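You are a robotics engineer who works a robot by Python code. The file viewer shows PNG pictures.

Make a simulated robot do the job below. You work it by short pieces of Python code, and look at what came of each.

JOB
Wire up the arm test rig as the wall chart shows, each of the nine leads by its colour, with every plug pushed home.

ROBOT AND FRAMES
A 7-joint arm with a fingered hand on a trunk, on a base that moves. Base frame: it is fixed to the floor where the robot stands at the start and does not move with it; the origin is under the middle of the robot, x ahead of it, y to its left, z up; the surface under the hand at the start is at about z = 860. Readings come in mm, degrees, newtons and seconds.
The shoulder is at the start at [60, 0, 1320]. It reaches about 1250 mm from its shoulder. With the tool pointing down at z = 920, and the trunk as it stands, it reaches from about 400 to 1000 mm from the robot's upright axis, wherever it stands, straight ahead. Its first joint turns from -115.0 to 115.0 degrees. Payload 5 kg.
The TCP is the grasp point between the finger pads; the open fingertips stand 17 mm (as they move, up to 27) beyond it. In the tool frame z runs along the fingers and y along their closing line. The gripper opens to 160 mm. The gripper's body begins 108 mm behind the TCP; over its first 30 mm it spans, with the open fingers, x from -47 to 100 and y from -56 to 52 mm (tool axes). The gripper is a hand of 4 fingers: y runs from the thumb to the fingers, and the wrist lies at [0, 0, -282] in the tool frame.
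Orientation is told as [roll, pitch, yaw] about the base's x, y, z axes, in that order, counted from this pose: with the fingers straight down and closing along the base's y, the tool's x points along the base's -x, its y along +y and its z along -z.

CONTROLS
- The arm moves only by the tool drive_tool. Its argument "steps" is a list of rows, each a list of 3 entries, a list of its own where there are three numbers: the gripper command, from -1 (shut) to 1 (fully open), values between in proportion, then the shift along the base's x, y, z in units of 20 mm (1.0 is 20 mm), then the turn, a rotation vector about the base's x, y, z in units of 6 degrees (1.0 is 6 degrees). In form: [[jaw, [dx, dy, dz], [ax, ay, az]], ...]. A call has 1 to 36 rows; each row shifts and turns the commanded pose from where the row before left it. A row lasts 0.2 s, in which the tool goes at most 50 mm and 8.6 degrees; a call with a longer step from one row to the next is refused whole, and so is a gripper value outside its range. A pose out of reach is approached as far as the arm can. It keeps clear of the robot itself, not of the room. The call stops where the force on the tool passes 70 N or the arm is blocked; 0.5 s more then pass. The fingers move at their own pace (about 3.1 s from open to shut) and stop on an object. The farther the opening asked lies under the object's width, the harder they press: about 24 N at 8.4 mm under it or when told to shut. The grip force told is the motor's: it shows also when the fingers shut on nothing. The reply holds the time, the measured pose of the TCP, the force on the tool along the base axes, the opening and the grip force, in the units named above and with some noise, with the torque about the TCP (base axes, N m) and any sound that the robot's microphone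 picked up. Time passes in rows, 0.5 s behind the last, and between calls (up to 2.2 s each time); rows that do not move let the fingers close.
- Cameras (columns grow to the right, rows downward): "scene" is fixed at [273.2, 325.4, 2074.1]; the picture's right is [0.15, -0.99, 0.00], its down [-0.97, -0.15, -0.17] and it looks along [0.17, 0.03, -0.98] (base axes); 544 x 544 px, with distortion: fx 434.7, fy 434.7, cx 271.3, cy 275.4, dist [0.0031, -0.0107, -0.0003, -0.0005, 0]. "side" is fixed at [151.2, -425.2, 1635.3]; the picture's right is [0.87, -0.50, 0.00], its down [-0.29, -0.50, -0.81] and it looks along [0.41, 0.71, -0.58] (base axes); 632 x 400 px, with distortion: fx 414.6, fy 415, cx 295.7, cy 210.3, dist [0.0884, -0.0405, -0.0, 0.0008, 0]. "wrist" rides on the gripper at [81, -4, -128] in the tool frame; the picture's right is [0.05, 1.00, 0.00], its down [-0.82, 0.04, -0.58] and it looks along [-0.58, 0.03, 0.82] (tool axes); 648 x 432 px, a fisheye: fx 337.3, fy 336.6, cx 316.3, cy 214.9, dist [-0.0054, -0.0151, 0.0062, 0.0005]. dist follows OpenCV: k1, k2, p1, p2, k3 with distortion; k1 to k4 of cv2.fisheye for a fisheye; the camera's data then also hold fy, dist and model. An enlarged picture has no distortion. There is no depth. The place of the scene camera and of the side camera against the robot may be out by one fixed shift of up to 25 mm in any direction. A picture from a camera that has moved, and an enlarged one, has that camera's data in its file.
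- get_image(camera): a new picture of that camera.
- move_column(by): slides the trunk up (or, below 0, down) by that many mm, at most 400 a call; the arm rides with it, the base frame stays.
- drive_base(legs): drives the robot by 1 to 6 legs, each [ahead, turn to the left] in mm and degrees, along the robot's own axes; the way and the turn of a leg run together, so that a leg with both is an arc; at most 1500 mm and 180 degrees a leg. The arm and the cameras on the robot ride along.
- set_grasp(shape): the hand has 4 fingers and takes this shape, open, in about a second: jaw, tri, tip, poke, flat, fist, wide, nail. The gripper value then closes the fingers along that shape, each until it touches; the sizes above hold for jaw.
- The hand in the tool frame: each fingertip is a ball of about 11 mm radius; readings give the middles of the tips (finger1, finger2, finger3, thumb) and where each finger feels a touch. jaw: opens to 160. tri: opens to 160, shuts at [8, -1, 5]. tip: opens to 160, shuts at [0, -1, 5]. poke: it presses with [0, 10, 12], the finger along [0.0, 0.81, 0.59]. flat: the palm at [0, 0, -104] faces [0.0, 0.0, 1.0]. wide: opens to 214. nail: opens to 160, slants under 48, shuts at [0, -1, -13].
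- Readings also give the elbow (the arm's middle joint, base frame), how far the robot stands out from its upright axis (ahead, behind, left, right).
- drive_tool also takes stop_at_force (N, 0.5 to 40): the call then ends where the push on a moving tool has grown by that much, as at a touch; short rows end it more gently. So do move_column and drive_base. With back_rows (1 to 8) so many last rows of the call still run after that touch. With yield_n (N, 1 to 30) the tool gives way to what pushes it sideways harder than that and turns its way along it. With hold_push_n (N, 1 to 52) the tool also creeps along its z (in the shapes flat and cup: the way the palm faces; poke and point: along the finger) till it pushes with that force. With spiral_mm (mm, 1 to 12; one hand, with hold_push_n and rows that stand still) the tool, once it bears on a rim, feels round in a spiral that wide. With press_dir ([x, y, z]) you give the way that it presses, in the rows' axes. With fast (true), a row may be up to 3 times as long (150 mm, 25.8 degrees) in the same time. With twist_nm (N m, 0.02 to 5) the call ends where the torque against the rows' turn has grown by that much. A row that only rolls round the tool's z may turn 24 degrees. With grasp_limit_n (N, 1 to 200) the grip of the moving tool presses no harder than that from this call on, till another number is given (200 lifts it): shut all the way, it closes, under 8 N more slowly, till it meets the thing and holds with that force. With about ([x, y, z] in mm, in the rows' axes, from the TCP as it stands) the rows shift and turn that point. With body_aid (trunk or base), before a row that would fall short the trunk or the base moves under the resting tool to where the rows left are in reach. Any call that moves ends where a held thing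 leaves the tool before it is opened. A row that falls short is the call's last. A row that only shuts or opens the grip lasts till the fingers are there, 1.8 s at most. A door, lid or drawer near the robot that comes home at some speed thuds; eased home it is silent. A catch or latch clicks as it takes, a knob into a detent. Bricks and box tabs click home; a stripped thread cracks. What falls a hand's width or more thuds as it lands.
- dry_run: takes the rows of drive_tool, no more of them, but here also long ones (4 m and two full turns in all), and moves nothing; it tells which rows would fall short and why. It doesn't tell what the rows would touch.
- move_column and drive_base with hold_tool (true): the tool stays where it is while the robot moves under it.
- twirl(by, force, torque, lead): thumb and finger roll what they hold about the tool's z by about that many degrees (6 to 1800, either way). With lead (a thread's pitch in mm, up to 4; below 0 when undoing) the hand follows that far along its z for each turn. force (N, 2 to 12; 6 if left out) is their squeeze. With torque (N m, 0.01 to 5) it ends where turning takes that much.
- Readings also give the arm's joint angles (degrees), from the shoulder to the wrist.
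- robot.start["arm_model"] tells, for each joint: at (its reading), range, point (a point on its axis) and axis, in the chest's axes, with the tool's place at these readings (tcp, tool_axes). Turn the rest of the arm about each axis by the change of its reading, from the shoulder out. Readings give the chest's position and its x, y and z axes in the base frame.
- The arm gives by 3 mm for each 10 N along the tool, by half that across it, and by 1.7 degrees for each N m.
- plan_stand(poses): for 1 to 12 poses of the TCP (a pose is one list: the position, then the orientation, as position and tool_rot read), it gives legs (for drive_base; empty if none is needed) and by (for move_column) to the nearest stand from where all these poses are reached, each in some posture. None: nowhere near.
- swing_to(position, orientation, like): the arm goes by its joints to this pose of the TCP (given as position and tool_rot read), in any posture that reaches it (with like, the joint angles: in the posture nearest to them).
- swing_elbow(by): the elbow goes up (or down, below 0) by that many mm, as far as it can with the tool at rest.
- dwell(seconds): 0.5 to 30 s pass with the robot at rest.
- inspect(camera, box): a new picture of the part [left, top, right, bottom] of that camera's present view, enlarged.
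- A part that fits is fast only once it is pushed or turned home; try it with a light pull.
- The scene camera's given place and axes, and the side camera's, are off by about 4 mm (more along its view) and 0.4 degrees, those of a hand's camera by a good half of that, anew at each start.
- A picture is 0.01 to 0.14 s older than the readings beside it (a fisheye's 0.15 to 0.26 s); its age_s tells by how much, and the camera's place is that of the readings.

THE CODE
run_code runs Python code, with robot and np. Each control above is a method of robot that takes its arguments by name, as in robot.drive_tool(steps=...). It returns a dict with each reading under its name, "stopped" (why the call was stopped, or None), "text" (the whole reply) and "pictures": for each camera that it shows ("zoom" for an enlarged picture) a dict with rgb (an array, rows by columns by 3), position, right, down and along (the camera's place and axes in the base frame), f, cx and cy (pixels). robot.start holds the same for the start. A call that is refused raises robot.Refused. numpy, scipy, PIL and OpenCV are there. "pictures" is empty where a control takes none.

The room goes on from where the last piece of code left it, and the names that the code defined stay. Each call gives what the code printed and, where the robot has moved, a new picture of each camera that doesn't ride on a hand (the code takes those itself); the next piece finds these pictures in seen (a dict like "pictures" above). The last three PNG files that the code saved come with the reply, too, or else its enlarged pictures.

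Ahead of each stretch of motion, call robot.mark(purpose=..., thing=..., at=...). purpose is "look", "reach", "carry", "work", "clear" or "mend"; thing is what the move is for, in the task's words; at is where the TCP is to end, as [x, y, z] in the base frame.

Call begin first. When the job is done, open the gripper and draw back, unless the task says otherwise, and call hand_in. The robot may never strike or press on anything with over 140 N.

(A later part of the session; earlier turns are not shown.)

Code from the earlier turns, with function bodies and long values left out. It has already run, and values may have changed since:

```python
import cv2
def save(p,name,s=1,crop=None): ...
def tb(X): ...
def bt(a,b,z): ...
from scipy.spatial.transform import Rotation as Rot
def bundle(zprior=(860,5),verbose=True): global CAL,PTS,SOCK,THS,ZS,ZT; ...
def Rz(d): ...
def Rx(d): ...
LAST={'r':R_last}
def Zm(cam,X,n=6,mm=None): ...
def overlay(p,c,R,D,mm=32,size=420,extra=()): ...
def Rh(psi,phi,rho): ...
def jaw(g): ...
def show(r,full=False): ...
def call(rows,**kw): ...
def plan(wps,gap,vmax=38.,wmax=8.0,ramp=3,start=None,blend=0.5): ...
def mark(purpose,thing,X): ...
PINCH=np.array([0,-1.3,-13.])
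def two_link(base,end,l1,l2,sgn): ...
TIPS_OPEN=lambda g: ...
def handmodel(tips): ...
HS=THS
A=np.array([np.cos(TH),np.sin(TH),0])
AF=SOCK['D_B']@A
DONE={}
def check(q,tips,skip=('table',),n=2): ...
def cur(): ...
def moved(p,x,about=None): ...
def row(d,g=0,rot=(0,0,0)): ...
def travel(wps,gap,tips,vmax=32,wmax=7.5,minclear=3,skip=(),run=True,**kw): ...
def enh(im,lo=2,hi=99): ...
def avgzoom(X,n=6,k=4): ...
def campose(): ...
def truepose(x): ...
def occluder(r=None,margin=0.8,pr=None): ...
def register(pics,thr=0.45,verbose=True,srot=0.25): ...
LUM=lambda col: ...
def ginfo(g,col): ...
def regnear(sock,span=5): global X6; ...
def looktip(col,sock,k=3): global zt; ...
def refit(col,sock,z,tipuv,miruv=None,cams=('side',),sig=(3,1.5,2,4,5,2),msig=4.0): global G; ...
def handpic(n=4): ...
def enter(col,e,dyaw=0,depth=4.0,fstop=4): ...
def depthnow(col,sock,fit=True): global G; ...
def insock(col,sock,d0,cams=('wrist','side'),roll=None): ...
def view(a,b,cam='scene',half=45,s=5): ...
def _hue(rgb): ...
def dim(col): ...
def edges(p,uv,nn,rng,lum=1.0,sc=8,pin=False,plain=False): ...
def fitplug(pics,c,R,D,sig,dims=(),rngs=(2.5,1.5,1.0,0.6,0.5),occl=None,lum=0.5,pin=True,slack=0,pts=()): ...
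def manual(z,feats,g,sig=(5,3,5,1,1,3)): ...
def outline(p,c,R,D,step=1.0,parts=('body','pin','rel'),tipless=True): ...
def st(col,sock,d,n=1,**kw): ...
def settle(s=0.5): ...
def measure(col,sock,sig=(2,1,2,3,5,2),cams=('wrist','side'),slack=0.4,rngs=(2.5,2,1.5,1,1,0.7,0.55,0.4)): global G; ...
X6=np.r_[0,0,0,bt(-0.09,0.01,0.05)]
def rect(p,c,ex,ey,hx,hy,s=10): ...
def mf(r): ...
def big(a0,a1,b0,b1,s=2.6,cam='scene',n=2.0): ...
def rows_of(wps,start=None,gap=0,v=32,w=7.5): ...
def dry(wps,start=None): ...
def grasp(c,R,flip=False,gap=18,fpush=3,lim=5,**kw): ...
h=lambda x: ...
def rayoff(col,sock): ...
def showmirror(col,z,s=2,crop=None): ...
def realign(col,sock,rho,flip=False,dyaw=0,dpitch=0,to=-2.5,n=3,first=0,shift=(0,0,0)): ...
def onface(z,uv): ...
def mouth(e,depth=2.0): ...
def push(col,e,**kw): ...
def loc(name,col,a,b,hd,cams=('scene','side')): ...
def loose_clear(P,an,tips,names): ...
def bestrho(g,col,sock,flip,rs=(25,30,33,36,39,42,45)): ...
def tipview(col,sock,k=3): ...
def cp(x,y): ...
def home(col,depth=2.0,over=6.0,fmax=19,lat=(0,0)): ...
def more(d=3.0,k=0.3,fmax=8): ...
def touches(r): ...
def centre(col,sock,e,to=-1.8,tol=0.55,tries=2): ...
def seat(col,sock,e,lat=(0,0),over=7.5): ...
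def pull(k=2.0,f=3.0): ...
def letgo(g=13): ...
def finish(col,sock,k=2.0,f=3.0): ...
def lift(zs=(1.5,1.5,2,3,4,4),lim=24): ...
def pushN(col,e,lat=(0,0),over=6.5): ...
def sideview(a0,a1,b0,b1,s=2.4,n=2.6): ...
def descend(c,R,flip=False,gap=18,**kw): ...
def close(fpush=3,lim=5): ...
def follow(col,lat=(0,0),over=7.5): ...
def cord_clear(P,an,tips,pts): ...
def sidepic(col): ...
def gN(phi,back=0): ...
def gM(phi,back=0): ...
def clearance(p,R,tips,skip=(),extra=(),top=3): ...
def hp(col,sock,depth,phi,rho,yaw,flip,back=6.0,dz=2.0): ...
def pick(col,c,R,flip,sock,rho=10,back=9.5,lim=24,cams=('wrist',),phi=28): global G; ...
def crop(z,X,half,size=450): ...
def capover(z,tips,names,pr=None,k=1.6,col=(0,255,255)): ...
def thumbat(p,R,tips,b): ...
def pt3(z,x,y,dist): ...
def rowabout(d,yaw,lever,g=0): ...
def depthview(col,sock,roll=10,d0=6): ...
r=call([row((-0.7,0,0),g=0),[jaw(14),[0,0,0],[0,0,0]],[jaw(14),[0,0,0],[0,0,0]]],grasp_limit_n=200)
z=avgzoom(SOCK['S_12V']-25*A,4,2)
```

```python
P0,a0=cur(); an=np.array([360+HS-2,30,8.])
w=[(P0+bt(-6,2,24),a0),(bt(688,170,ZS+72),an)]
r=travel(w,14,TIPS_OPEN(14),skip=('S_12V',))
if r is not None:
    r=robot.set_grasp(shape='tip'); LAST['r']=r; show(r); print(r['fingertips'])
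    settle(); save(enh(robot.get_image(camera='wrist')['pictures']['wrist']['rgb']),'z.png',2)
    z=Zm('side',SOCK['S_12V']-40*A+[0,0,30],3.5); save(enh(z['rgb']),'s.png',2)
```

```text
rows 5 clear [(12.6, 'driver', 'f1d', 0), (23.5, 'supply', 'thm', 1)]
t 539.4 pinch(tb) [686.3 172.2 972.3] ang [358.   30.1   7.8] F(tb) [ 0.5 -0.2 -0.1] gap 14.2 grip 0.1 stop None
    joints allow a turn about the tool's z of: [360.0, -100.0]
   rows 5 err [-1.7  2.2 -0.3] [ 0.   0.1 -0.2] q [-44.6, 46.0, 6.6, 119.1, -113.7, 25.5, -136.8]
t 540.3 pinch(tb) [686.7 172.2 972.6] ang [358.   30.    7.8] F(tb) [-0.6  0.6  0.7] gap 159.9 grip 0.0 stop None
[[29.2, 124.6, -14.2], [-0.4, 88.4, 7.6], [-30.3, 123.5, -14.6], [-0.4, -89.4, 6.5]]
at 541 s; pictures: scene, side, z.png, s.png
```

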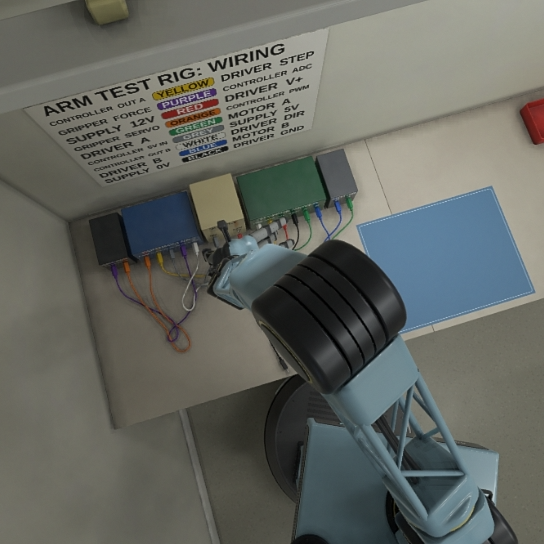

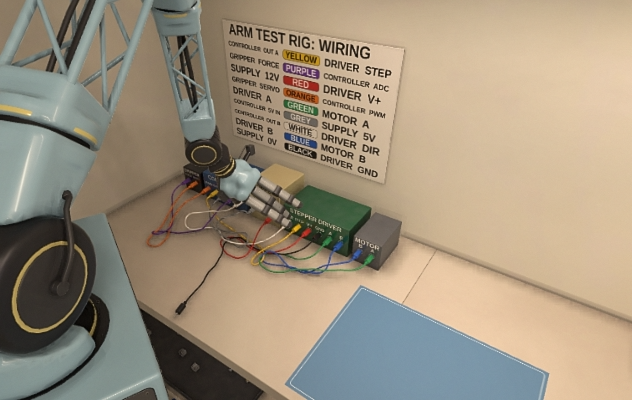

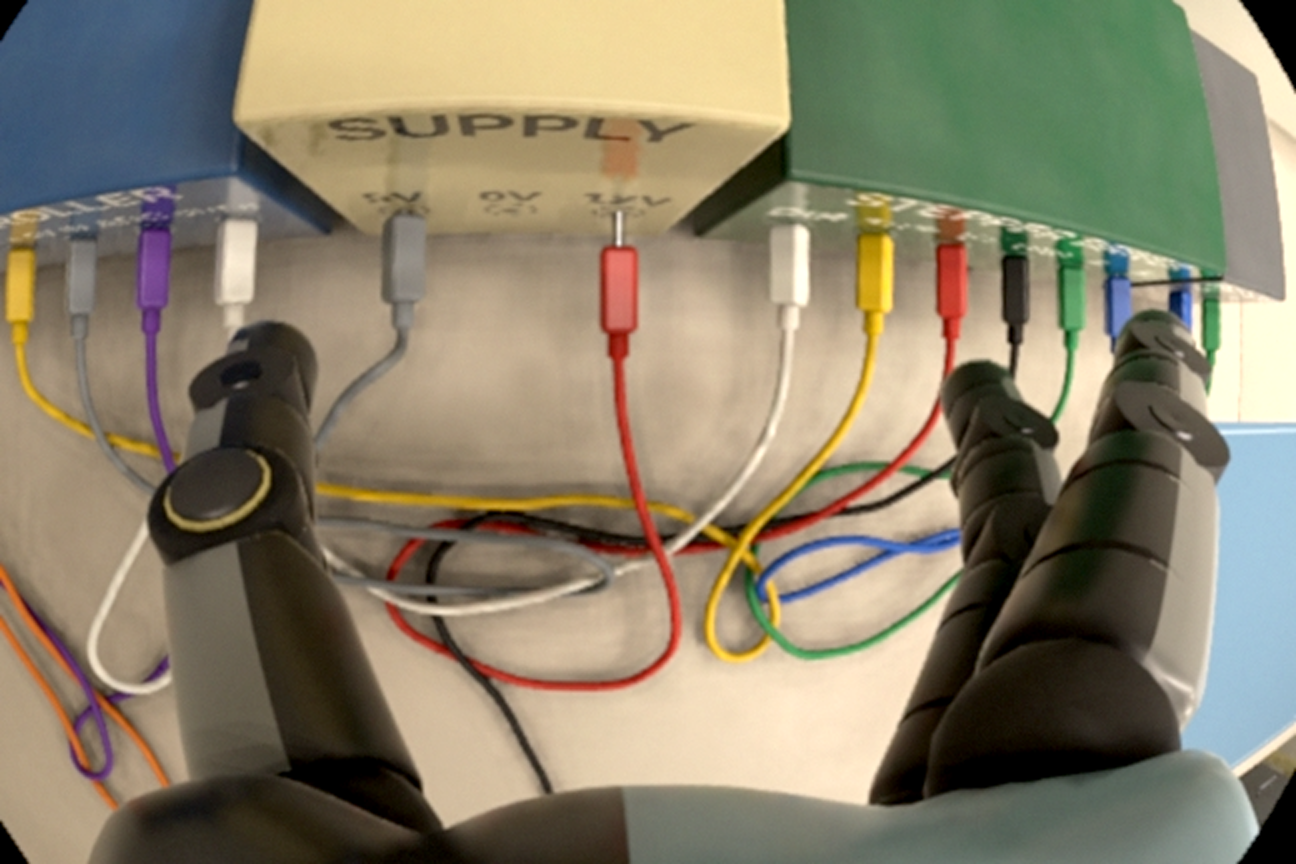

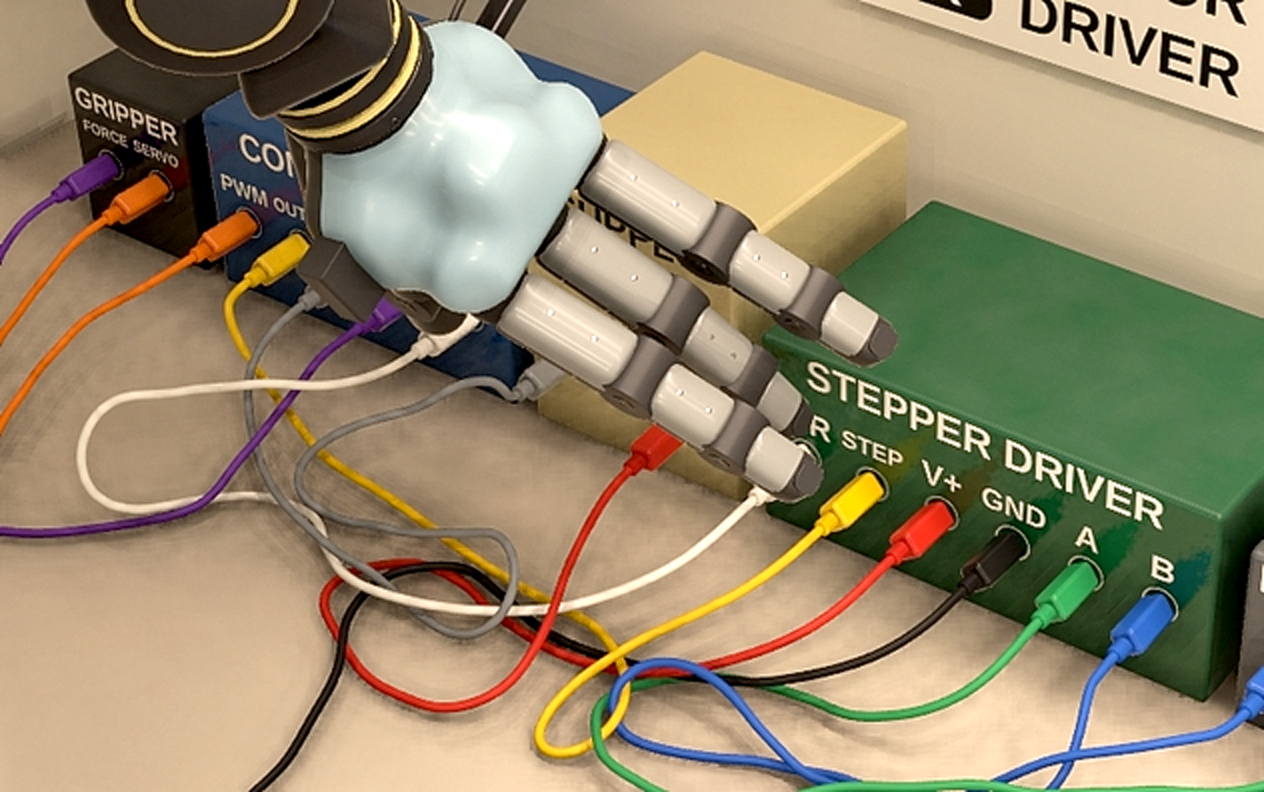

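```python
PT=np.array([0,-1.,5.])
_handmodel_nail=handmodel
def handmodel(tips):
    tips=np.array(tips,float)
    if tips[1][2]<-4: return _handmodel_nail(tips)
    C=[c for c in _handmodel_nail(tips) if c[0][:2] not in('th','f2')]
    for i,nm,base,L,sg,rr in ((3,'th',np.array([0,-35,-108.]),(61,39),-1,(12.5,13.5,15.5)),(1,'f2',np.array([0,38,-102.]),(57,40),1,(10,11,12.5))):
        t=tips[i]; an=np.radians(np.interp(abs(t[1]),[12,90],[45,0])); j3=t+24.5*np.array([0,sg*np.sin(an),-np.cos(an)]); j2=two_link(base,j3,L[0],L[1],sg)
        C+=[(nm+'d',t,j3,rr[0]),(nm+'m',j3,j2,rr[1]),(nm+'p',j2,base,rr[2])]
    return C
def TIPS_T(g,curl=False): return [[30,94,5] if curl else [30,124,-14],[0,g/2+10,6],[-30,94,5] if curl else [-30,124,-14],[0,-g/2-12,4]]
def freeplug(col,sock,d0,roll,cams=('wrist','side','scene')):
    D=dim(col); c=SOCK[sock]+(d0-D['pl']-D['hl'])*A; pt,Rt=truepose(X6); p0=campose()[0]; R=Rz(HS)@Rx(roll)
    pics=[moved(avgzoom(c-X6[:3],4.6,2),X6,p0) if k=='wrist' else Zm(k,c,6) for k in cams]
    c,R,D,sd=fitplug(pics,c,R,D,(3,2,1.5,8,3,3),rngs=(3,2,1.3,1,0.55,0.4),occl=occluder(pr=(pt,Rt)),pin=False,slack=0.7,lum=LUM(col))
    e=Rot.from_matrix(Rz(-HS)@R).as_euler('ZYX',degrees=True); rear=c-14*R[:,0]
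    print(sock,'depth %.1f'%((c-SOCK[sock])@A+D['hl']+D['pl']),'rear face off axis',tb(rear-SOCK[sock]),'yaw %.1f pitch %.1f roll %.1f'%(e[0],-e[1],e[2]),'sd',np.round(sd,2).tolist(),'off',tb(fitplug.off))
    return c,R,[overlay(q,c+(0 if q['cam']=='wrist' else fitplug.off),R,D,mm=30,size=450) for q in pics]
ks,pics=regnear('S_12V',4)
cr,Rr_,ims=freeplug('red','S_12V',5,-10,('wrist','side')); save(np.hstack([enh(i) for i in ims]),'z.png')
def backpose(sock,gap_,phi,rho,yaw,dz=1.0,db=0):
    R=Rh(HS+yaw,phi,rho); C=SOCK[sock]-(gap_+28+6.8)*A+bt(0,db,dz); return C-R@PT,R
for sock in ('S_12V','S_5V','S_0V'):
  for phi,rho,yaw in ((30,8,-2),(35,8,-2),(40,8,-2),(35,3,-2),(35,12,-2),(35,8,-3.5)):
    p,R=backpose(sock,0,phi,rho,yaw); ex=tuple(k for k in ('S_12V','S_0V') if k!=sock and sock!='S_12V')
    print(sock,phi,rho,yaw,clearance(p,R,TIPS_T(7,True),skip=(sock,),extra=ex,top=3),'f3',tb(p+R@np.array([-30,94,5.]))-[AF,0,ZS])
```

```text
true-minus-cam(tb) [0.48, 2.7, -0.63] [0.03, 0.01, 0.03] sd [0.38, 0.35, 1.03] S_0V:0.73/0.1 S_12V:0.49/0.2
S_12V depth 4.8 rear face off axis [-39.1  -1.   -3. ] yaw 0.5 pitch 4.2 roll -10.5 sd [0.07, 0.03, 0.52, 0.49, 0.89, 0.14] off [0.6 0.  0.5]
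S_12V 30 8 -2 [(1.5, 'driver', 'f1d'), (11.3, 'D_STEP', 'f1d'), (15.0, 'D_STEPr', 'f1d')] f3 [-64.1  69.7  -0.6]
S_12V 35 8 -2 [(2.9, 'driver', 'f1d'), (13.5, 'D_STEP', 'f1d'), (15.9, 'D_STEPr', 'f3d')] f3 [-62.7  69.4  -2.8]
S_12V 40 8 -2 [(4.5, 'driver', 'f1d'), (14.5, 'D_STEPr', 'f3d'), (15.5, 'D_STEP', 'f1d')] f3 [-61.1  69.   -4.9]
S_12V 35 3 -2 [(3.0, 'driver', 'f1d'), (5.5, 'D_STEP', 'f1d'), (9.2, 'D_STEPr', 'f1d')] f3 [-62.7  70.1 -11.2]
S_12V 35 12 -2 [(2.9, 'driver', 'f1d'), (16.0, 'D_STEPr', 'f3d'), (17.8, 'S_5Vr', 'thm')] f3 [-62.7  69.4   3.9]
S_12V 35 8 -3.5 [(5.4, 'driver', 'f1d'), (13.5, 'D_STEP', 'f1d'), (17.2, 'D_STEPr', 'f1d')] f3 [-65.2  70.2  -2.8]
S_5V 30 8 -2 [(1.9, 'supply', 'f1d'), (3.1, 'S_0Vr', 'f2d'), (3.3, 'S_0V', 'f2d')] f3 [-64.1 137.7  -0.6]
S_5V 35 8 -2 [(3.0, 'S_0Vr', 'f2d'), (3.2, 'supply', 'f1d'), (3.4, 'S_0V', 'f2d')] f3 [-62.7 137.4  -2.8]
S_5V 40 8 -2 [(2.9, 'S_0Vr', 'f2d'), (3.4, 'S_0V', 'f2d'), (4.7, 'supply', 'f1d')] f3 [-61.1 137.   -4.9]
S_5V 35 3 -2 [(1.5, 'S_0Vr', 'f2d'), (2.8, 'S_0V', 'f2d'), (3.8, 'supply', 'f1d')] f3 [-62.7 138.1 -11.2]
S_5V 35 12 -2 [(2.9, 'supply', 'f1d'), (3.8, 'S_0V', 'f2d'), (4.3, 'S_0Vr', 'f2d')] f3 [-62.7 137.4   3.9]
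S_5V 35 8 -3.5 [(3.2, 'S_0Vr', 'f2d'), (3.6, 'S_0V', 'f2d'), (5.7, 'supply', 'f1d')] f3 [-65.2 138.2  -2.8]
S_0V 30 8 -2 [(-4.1, 'S_5Vr', 'thd'), (-1.1, 'S_5V', 'thd'), (1.5, 'driver', 'f1d')] f3 [-64.1 103.7  -0.6]
S_0V 35 8 -2 [(-4.0, 'S_5Vr', 'thd'), (-0.7, 'S_5V', 'thd'), (2.9, 'driver', 'f1d')] f3 [-62.7 103.4  -2.8]
S_0V 40 8 -2 [(-3.9, 'S_5Vr', 'thd'), (-0.4, 'S_5V', 'thd'), (2.9, 'S_12Vr', 'f2d')] f3 [-61.1 103.   -4.9]
S_0V 35 3 -2 [(-2.3, 'S_5Vr', 'thd'), (-0.3, 'S_5V', 'thd'), (1.5, 'S_12Vr', 'f2d')] f3 [-62.7 104.1 -11.2]
S_0V 35 12 -2 [(-5.1, 'S_5Vr', 'thd'), (-1.0, 'S_5V', 'thd'), (2.9, 'driver', 'f1d')] f3 [-62.7 103.4   3.9]
S_0V 35 8 -3.5 [(-4.4, 'S_5Vr', 'thd'), (-1.2, 'S_5V', 'thd'), (3.2, 'S_12Vr', 'f2d')] f3 [-65.2 104.2  -2.8]
at 541 s; pictures: z.png
```

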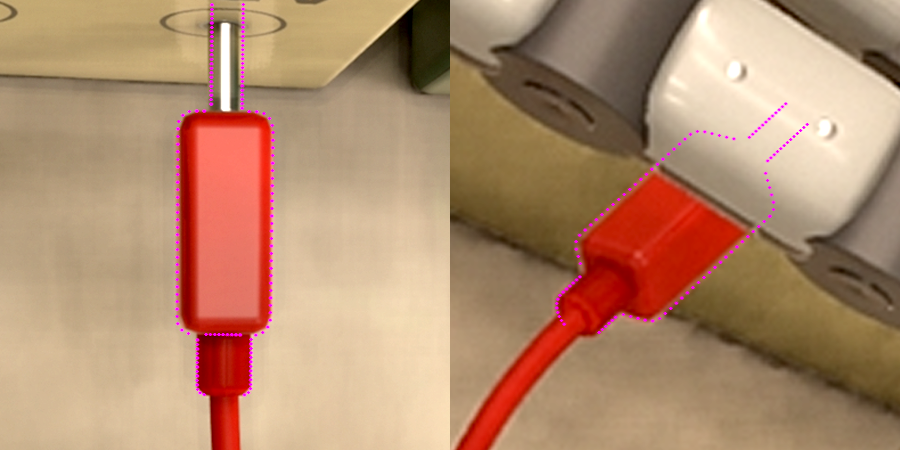

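```python
def topinch(p,R): return p+R@PINCH
def behind(c,Rp,phi,rho,yaw,dz=0.5,extra=0.8):
    R=Rh(HS+yaw,phi,rho); C=c-(14+6.8+extra)*Rp[:,0]+[0,0,dz]-X6[:3]; return topinch(C-R@PT,R),np.array([360+HS+yaw,phi,rho])
Pb,ab=behind(cr,Rr_,35,11,-2); P0,a0=cur(); print(tb(Pb),tb(P0))
mark('reach','red plug, at its neck',Pb)
Pm=np.r_[(P0[:2]*0.3+Pb[:2]*0.7),P0[2]-6]
r1,q1=plan([(Pm,(a0+ab)/2)],15,vmax=2.2,ramp=2); r2,q2=plan([(Pb+[0,0,25],ab),(Pb,ab)],15,vmax=9,start=(Pm,(a0+ab)/2),ramp=2)
print(len(r1),len(r2),check(q1,TIPS_T(120),skip=('S_12V',)),check(q2,TIPS_T(30),skip=('S_12V',)))
r=call(r1+r2+[[jaw(15),[0,0,0],[0,0,0]]]*2); show(r); print(r['fingertips'])
p,R=campose(); z=avgzoom(p+R@np.array([0,0,0.]),2.6,2); save(capover(z,r['fingertips'],('thd','thm','f2d','f2m'),k=1.5),'z.png')
z=Zm('side',SOCK['S_12V']-40*A+[0,0,10],5); save(enh(z['rgb']),'s.png',1.6)
```

```text
[692.9 164.6 912.6] [686.7 172.2 972.6]
6 8 [(25.8, 'S_5V', 'thd', 6), (26.6, 'S_5V', 'thd', 5)] [(16.9, 'D_DIRr', 'f2d', 8), (17.6, 'D_DIRr', 'f2d', 7)]
t 544.5 pinch(tb) [695.  163.8 913.7] ang [357.7  34.8  11.1] F(tb) [ 0.2 -1.  -0.3] gap 15.7 grip 0.1 stop None
    mean force: [0.11, 0.04, -0.31]
    joints allow a turn about the tool's z of: [340.0, -100.0]
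[[30.3, 123.9, -12.8], [-0.5, 16.7, 5.8], [-30.3, 119.8, -11.1], [0.5, -20.8, 3.8]]
at 545 s; pictures: scene, side, z.png, s.png
```

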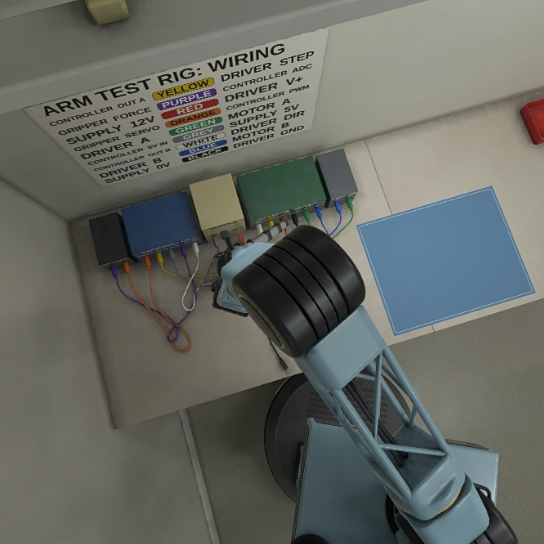

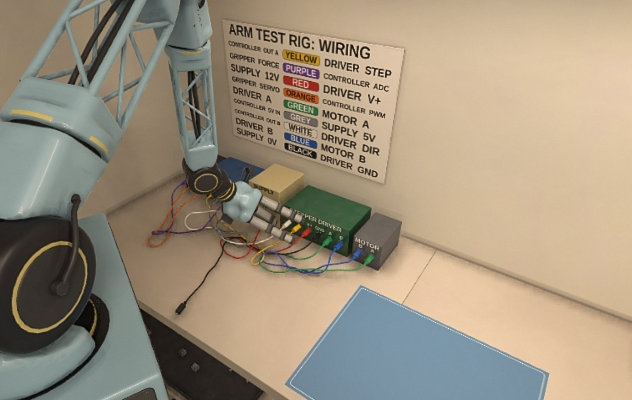

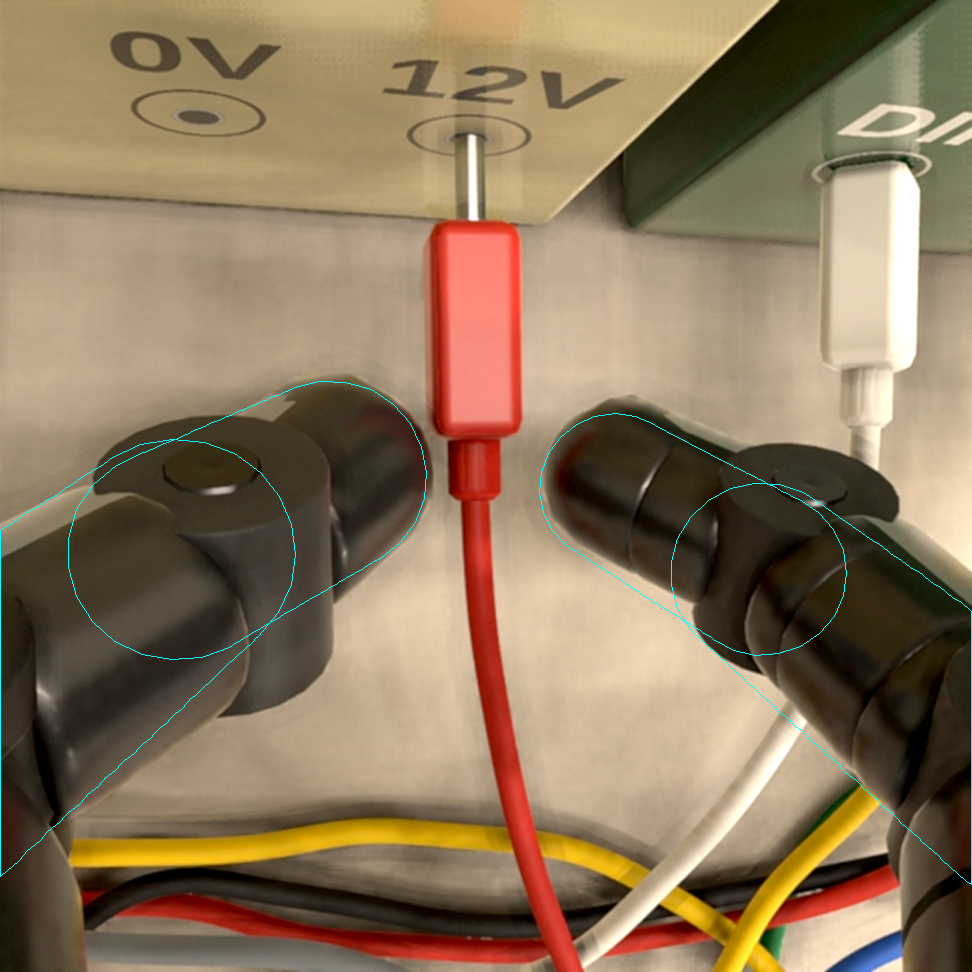

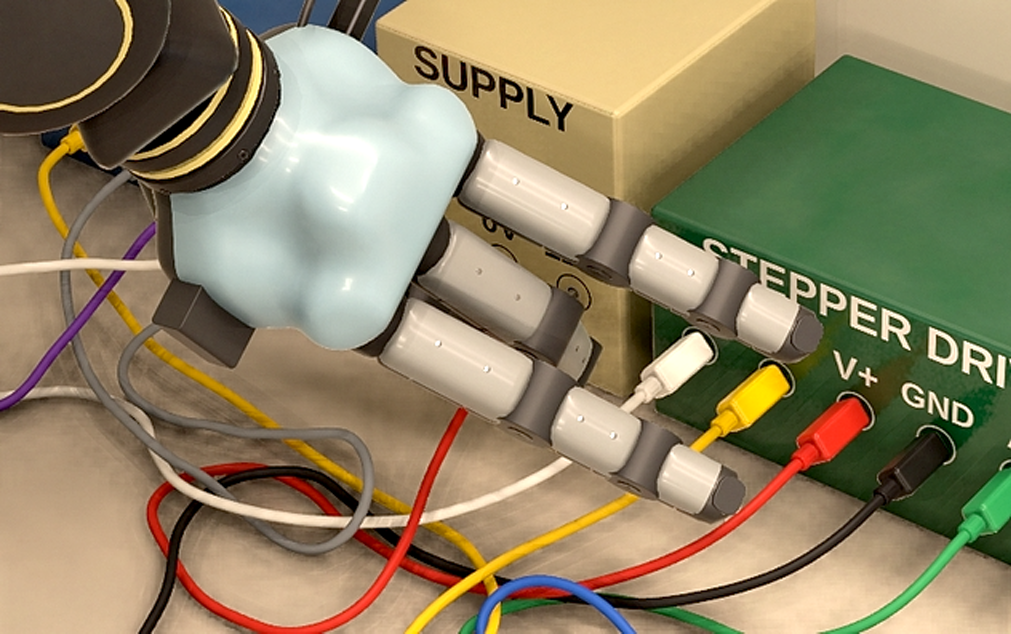

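```python
ks,pics=regnear('S_12V',4)
cr,Rr_,ims=freeplug('red','S_12V',4.8,-10,('wrist',)); save(np.hstack([enh(i) for i in ims]),'z.png')
pt,Rt=truepose(X6); T=np.array(LAST['r']['fingertips']); 
for i in (1,3): print(tb(pt+Rt@T[i]-SOCK['S_12V']))
print('neck',tb(cr-20.8*Rr_[:,0]-SOCK['S_12V']))
```

```text
true-minus-cam(tb) [0.13, 3.09, -1.86] [-0.02, 0.02, 0.08] sd [0.24, 0.14, 0.63] S_0V:0.84/0.1 S_12V:0.70/0.2
S_12V depth 5.1 rear face off axis [-38.9  -1.6  -3.4] yaw 1.1 pitch -0.1 roll -5.5 sd [0.12, 0.03, 0.53, 0.58, 1.9, 0.18] off [0. 0. 0.]
[-45.3 -19.9   0.3]
[-44.1  17.3  -4.8]
neck [-45.7  -1.7  -3.4]
at 545 s; pictures: z.png
```

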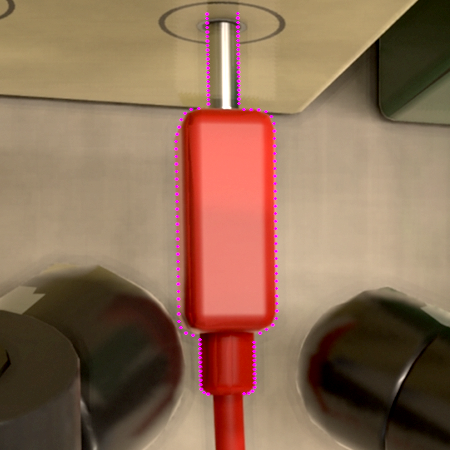

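```python
mark('work','red plug, pressed home in supply 12V',cur()[0]+12*A)
r=call([row((-1.3,0.8,0),g=8),row((0,0,0),g=2),row((0,0,0),g=2),row((1.0,0.6,1.3),g=2),row((1.5,0.6,1.2),g=2),row((2,0,0.3),g=2)]+[row((0,0,0),g=2)]*3,grasp_limit_n=12); show(r); print(mf(r),r['fingertips'],r['wrist_torque'])
def state(col,sock,d0,roll=-8):
    regnear(sock,4) if sock!='S_0V' else None
    c,Rp,ims=freeplug(col,sock,d0,roll,('wrist',)); pt,Rt=truepose(X6); T=np.array(LAST['r']['fingertips'])
    print('f2',tb(pt+Rt@T[1]-SOCK[sock]),'thumb',tb(pt+Rt@T[3]-SOCK[sock]),clearance(pt,Rt,T,skip=(sock,)))
    p,R=campose(); z=avgzoom(p+R@np.array([10,0,10.]),2.6,2); save(np.hstack([cv2.resize(enh(ims[0]),(648,648)),enh(z['rgb'])]),'z.png'); return c,Rp
cr,Rr_=state('red','S_12V',7)
```

```text
t 547.5 pinch(tb) [694.5 165.4 914.6] ang [357.7  34.7  11.2] F(tb) [-4.2 -0.2  0.2] gap 2.9 grip 5.4 stop None
    mean force: [-3.46, -1.86, -0.2]
    touch: [-, [5.3, 4.9, 9.0], -, [4.2, -7.3, 6.7]]
    joints allow a turn about the tool's z of: [340.0, -100.0]
[-3.9 -0.2 -0.2] [[29.7, 117.2, -7.6], [-0.3, 10.0, 5.8], [-29.7, 112.0, -3.9], [-0.5, -13.4, 4.3]] [0.0, 0.04, 0.02]
true-minus-cam(tb) [0.69, 2.07, -0.8] [-0.0, 0.01, 0.03] sd [0.24, 0.14, 0.61] S_0V:0.83/0.1 S_12V:0.73/0.1
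S_12V depth 5.4 rear face off axis [-38.6  -1.9  -0.7] yaw 2.0 pitch -0.2 roll -10.2 sd [0.39, 0.11, 1.33, 0.88, 2.7, 0.33] off [0. 0. 0.]
f2 [-44.7 -11.7   0.5] thumb [-44.7  11.5  -2.9] [(21.4, 'driver', 'f1d'), (24.0, 'S_5Vr', 'thm'), (25.6, 'table', 'thd')]
at 548 s; pictures: scene, side, z.png
```

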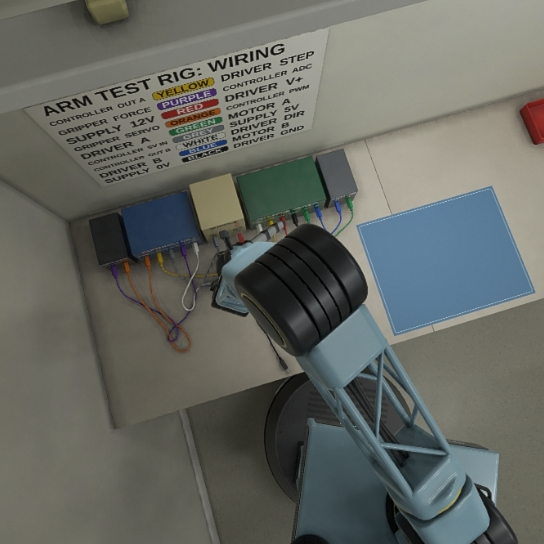

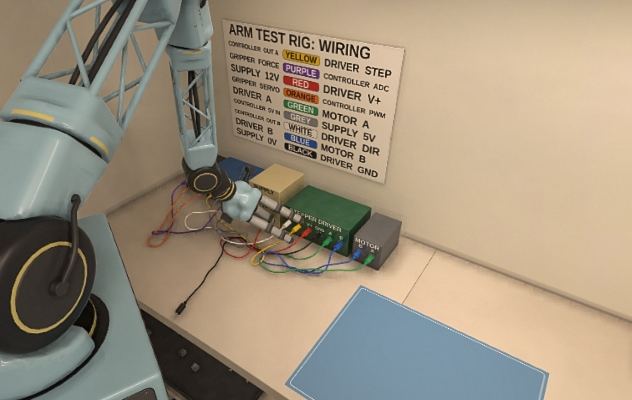

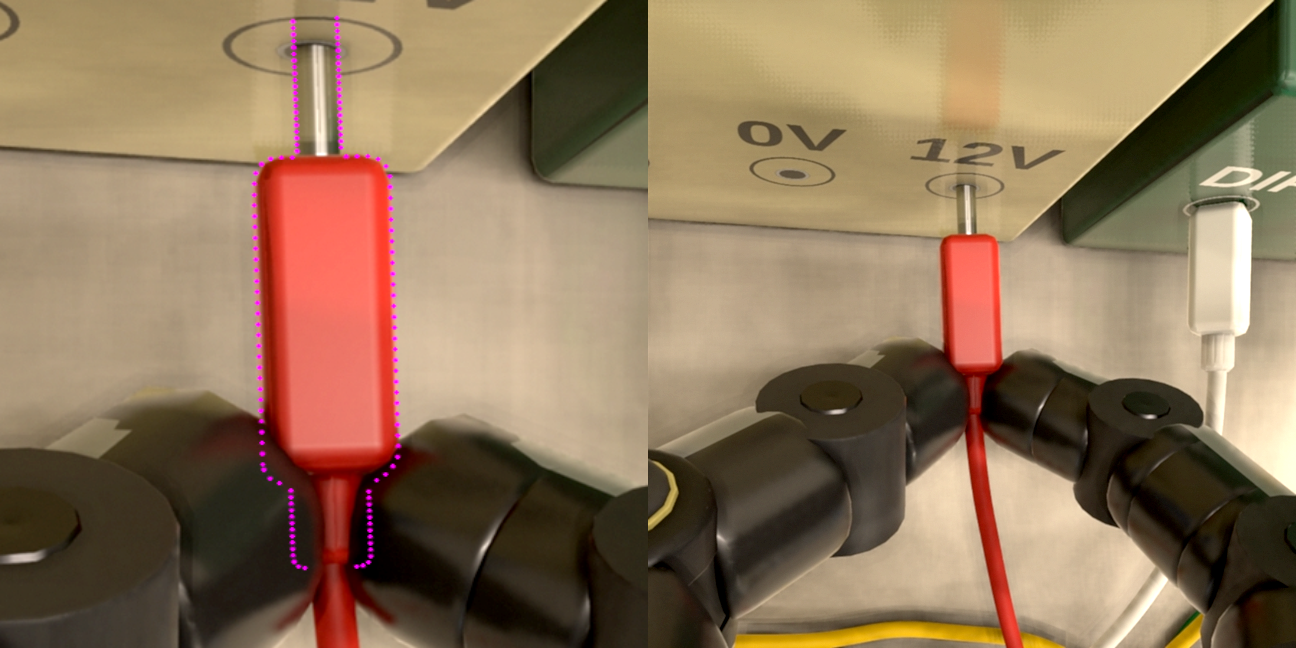

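```python
r=call([row((2,0.5,0.2),g=2),row((2.5,0.5,0.2),g=2)]+[row((2.6,0,0),g=2)]*4+[row((0,0,0),g=2)]*2,grasp_limit_n=24,stop_at_force=15); show(r); print(mf(r),r['fingertips'],r['wrist_torque'])
cr,Rr_=state('red','S_12V',15.5)
```

```text
t 549.6 pinch(tb) [705.8 167.6 915.4] ang [357.7  34.5  11.1] F(tb) [-15.2  -1.2  -1.8] gap 2.9 grip 15.7 stop None
    mean force: [-13.17, -7.0, -1.51]
    touch: [-, [4.0, 4.7, 8.0], -, [4.3, -7.0, 6.7]]
    joints allow a turn about the tool's z of: [350.0, -100.0]
    heard: snap
[-14.9  -0.7  -1.5] [[29.8, 114.0, -5.5], [-0.3, 9.8, 5.1], [-30.4, 107.9, -2.0], [0.0, -12.9, 3.4]] [0.0, 0.06, -0.06]
true-minus-cam(tb) [0.7, 1.08, -1.23] [-0.01, 0.01, 0.06] sd [0.25, 0.13, 0.8] S_0V:0.81/0.2 S_12V:0.49/0.3
S_12V depth 16.8 rear face off axis [-27.2  -0.   -0.1] yaw -0.0 pitch 0.0 roll -10.0 sd [0.4, 0.13, 1.45, 0.97, 2.76, 0.35] off [0. 0. 0.]
f2 [-33.4  -9.5   1.8] thumb [-33.2  13.1  -1.1] [(8.2, 'driver', 'f1d'), (17.6, 'S_5Vr', 'thm'), (18.0, 'S_5V', 'thm')]
at 550 s; pictures: scene, side, z.png
```

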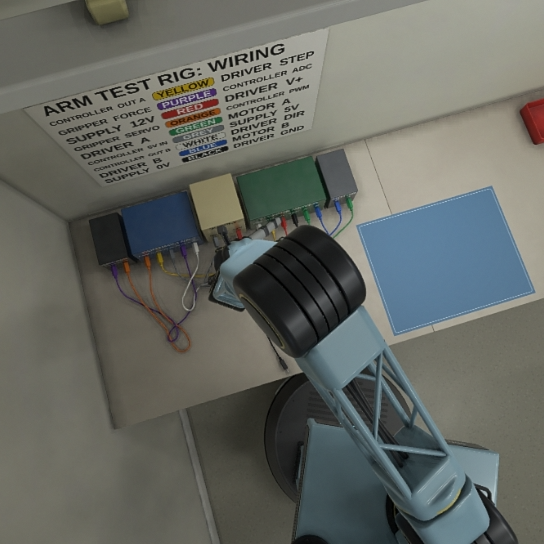

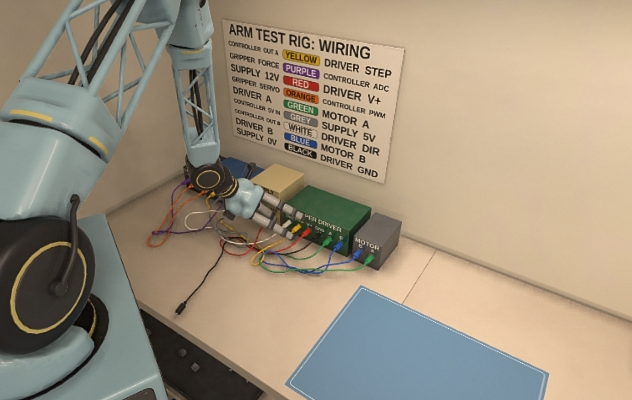

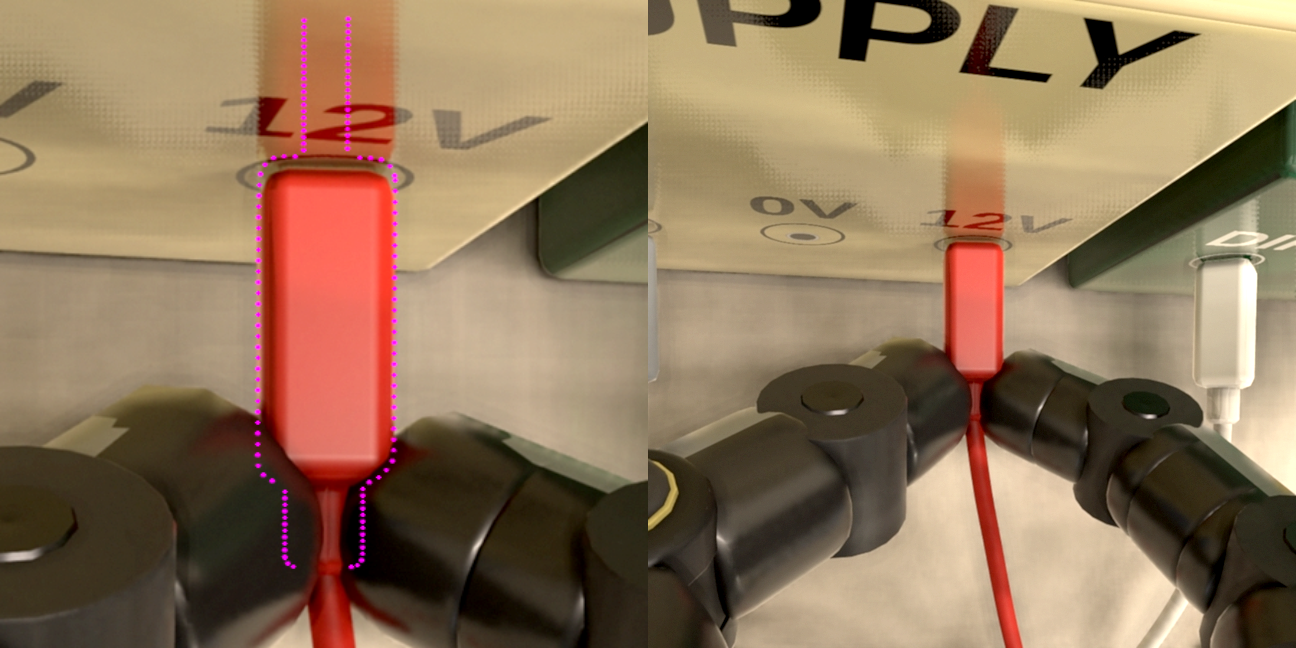

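```python
DONE['S_12V']='red'; a0=cur()[0]@A
r=call([row((-2.3,0,0),g=2)]*3+[row((0,0,0),g=2)]*2); show(r); print('pull',mf(r),cur()[0]@A-a0,r['fingertips'])
```

```text
t 551.1 pinch(tb) [704.4 166.8 916.5] ang [357.6  34.6  11.2] F(tb) [-2.6  0.8 -1.1] gap 1.5 grip 5.1 stop None
    mean force: [-3.09, -1.26, -0.96]
    touch: [-, [4.6, 5.6, 8.7], -, [4.7, -7.5, 7.9]]
    joints allow a turn about the tool's z of: [350.0, -100.0]
pull [-3.3  0.2 -1. ] -1.384417486350003 [[29.6, 114.8, -7.5], [0.2, 10.5, 6.0], [-30.3, 113.8, -7.4], [-0.6, -14.1, 3.9]]
at 551 s; pictures: scene, side
```

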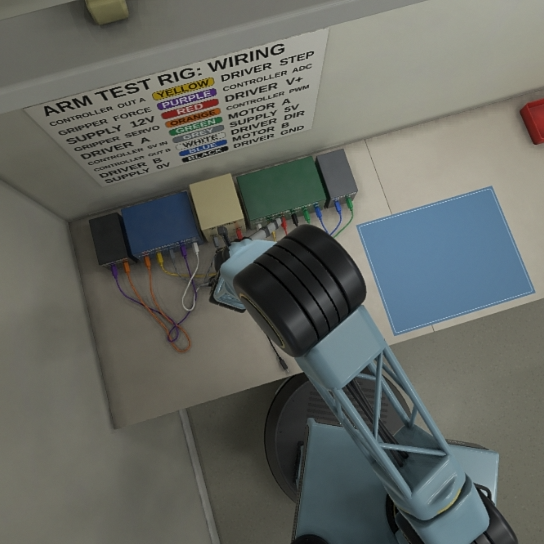

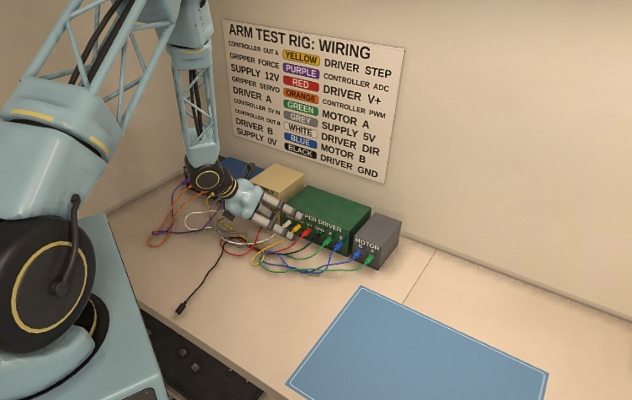

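```python
r=call([row((-1.5,0,0),g=1)]*3+[row((0,0,0),g=1)]*2); show(r); print('pull',mf(r),cur()[0]@A-a0,r['fingertips'])
mark('clear','red plug',cur()[0])
r=call([[jaw(15),[0,0,0],[0,0,0]]]*2,grasp_limit_n=200); show(r)
regnear('S_12V',4); c_,R_,i1=insock('red','S_12V',16,cams=('wrist',),roll=-10)
cg,Rg,i2=freeplug('grey','S_5V',8.3,-62,('wrist',)); save(np.hstack([enh(i) for i in i1+i2]),'z.png')
save(enh(robot.get_image(camera='wrist')['pictures']['wrist']['rgb']),'s.png',2)
```

```text
t 552.6 pinch(tb) [702.7 166.3 916.2] ang [357.6  34.8  11.1] F(tb) [ 3.4  0.9 -0.2] gap 0.7 grip 5.1 stop None
    mean force: [3.16, 2.03, -0.77]
    joints allow a turn about the tool's z of: [350.0, -100.0]
pull [ 3.7  0.5 -0.8] -3.1078077930126256 [[29.6, 112.4, -6.3], [0.4, 8.4, 5.9], [-29.5, 112.4, -5.9], [-0.6, -14.1, 3.9]]
t 553.9 pinch(tb) [702.6 166.6 916.7] ang [357.7  34.8  11.1] F(tb) [0.9 0.2 0. ] gap 16.1 grip 0.1 stop None
    mean force: [0.92, 0.68, 0.08]
    joints allow a turn about the tool's z of: [350.0, -100.0]
true-minus-cam(tb) [0.77, 0.91, 0.21] [0.0, -0.0, 0.0] sd [0.57, 0.29, 1.94] S_0V:0.82/0.0
S_12V depth 16.0 of 16 yaw 0.7 pitch 0.4 roll -10.2 sd 0.11
S_5V depth 8.8 rear face off axis [-29.2   0.2  -2. ] yaw 1.8 pitch -3.5 roll -58.3 sd [0.08, 0.4, 0.11, 0.61, 0.34, 1.08] off [0. 0. 0.]
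at 554 s; pictures: scene, side, z.png, s.png
```

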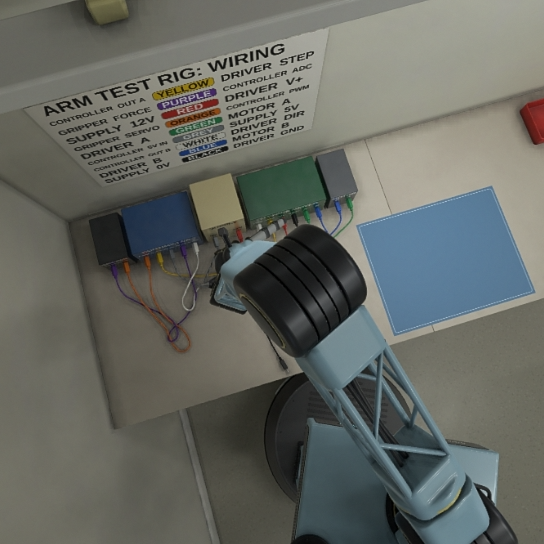

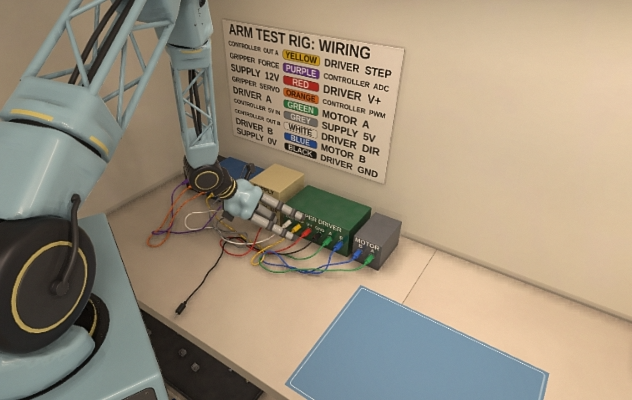

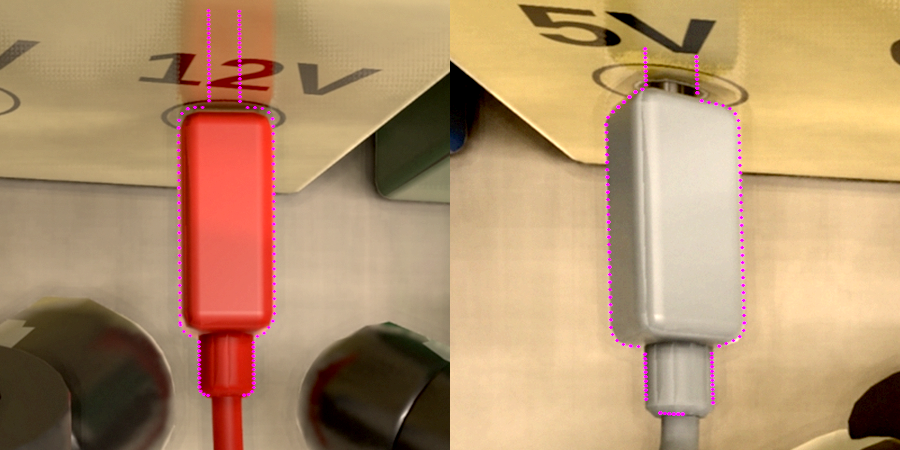

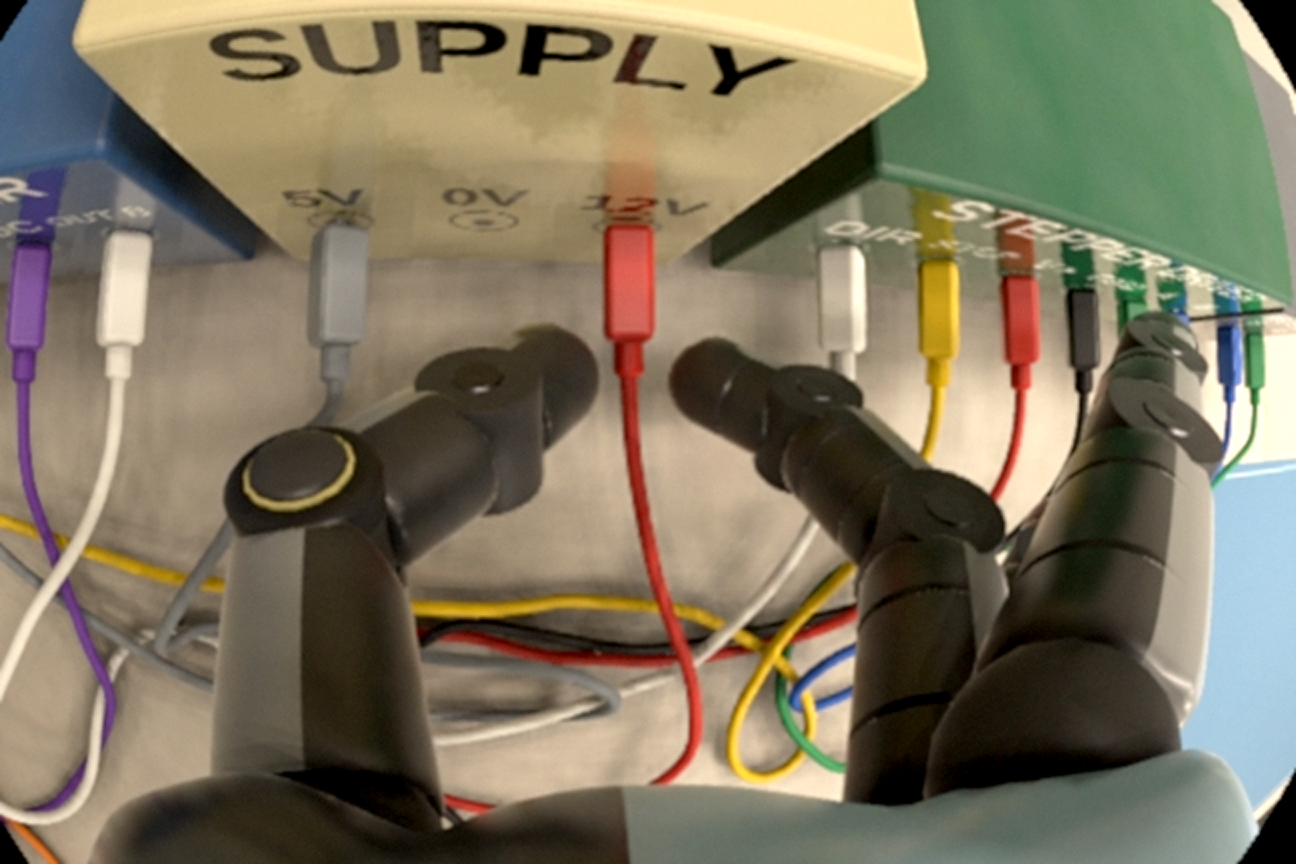

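```python
cg2=SOCK['S_5V']-(14+1.5)*A+bt(0,0,-0.7); Pb,ab=behind(cg2,Rz(HS),35,11,-2,dz=0.3,extra=1.2); P0,a0=cur(); print(tb(Pb),tb(P0))
mark('mend','grey plug, levered out of supply 5V',Pb)
w=[(P0+bt(-2,1,30),a0),((P0+Pb)/2+bt(-1,0,52),ab),(Pb+bt(1,-1,34),ab),(Pb,ab)]
rows,q=plan(w,16,vmax=14); print(len(rows),check(q[1:],TIPS_T(16),skip=('S_12V','S_5V')))
r=call(rows+[[jaw(16),[0,0,0],[0,0,0]]]*3); show(r); print(mf(r))
regnear('S_12V',4); cg,Rg,i2=freeplug('grey','S_5V',8.5,-60,('wrist',))
pt,Rt=truepose(X6); T=np.array(LAST['r']['fingertips']); print('f2',tb(pt+Rt@T[1]-SOCK['S_5V']),'thumb',tb(pt+Rt@T[3]-SOCK['S_5V']))
p,R=campose(); z=avgzoom(p+R@np.array([5,0,10.]),2.6,2); save(np.hstack([cv2.resize(enh(i2[0]),(648,648)),enh(z['rgb'])]),'z.png')
```

```text
[701.8 235.5 914.4] [702.6 166.6 916.7]
13 [(9.2, 'C_OUTBr', 'thm', 12), (10.7, 'C_OUTBr', 'thm', 11)]
t 557.2 pinch(tb) [701.  235.9 914. ] ang [358.2  35.   11. ] F(tb) [-1.2  0.1 -0.3] gap 16.8 grip 0.0 stop None
    mean force: [0.04, 0.16, -0.21]
    joints allow a turn about the tool's z of: [350.0, -110.0]
[ 0.1  0.1 -0.2]
true-minus-cam(tb) [0.05, 1.72, -0.69] [0.01, 0.01, 0.02] sd [0.93, 0.59, 1.93] S_0V:0.86/0.0
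S_5V depth 8.9 rear face off axis [-29.1  -2.1  -2. ] yaw 1.5 pitch -2.6 roll -47.1 sd [0.1, 0.37, 0.34, 1.66, 1.12, 0.93] off [0. 0. 0.]
f2 [-38.2 -17.1   0.4] thumb [-38.5  21.4  -4.8]
at 557 s; pictures: scene, side, z.png
```

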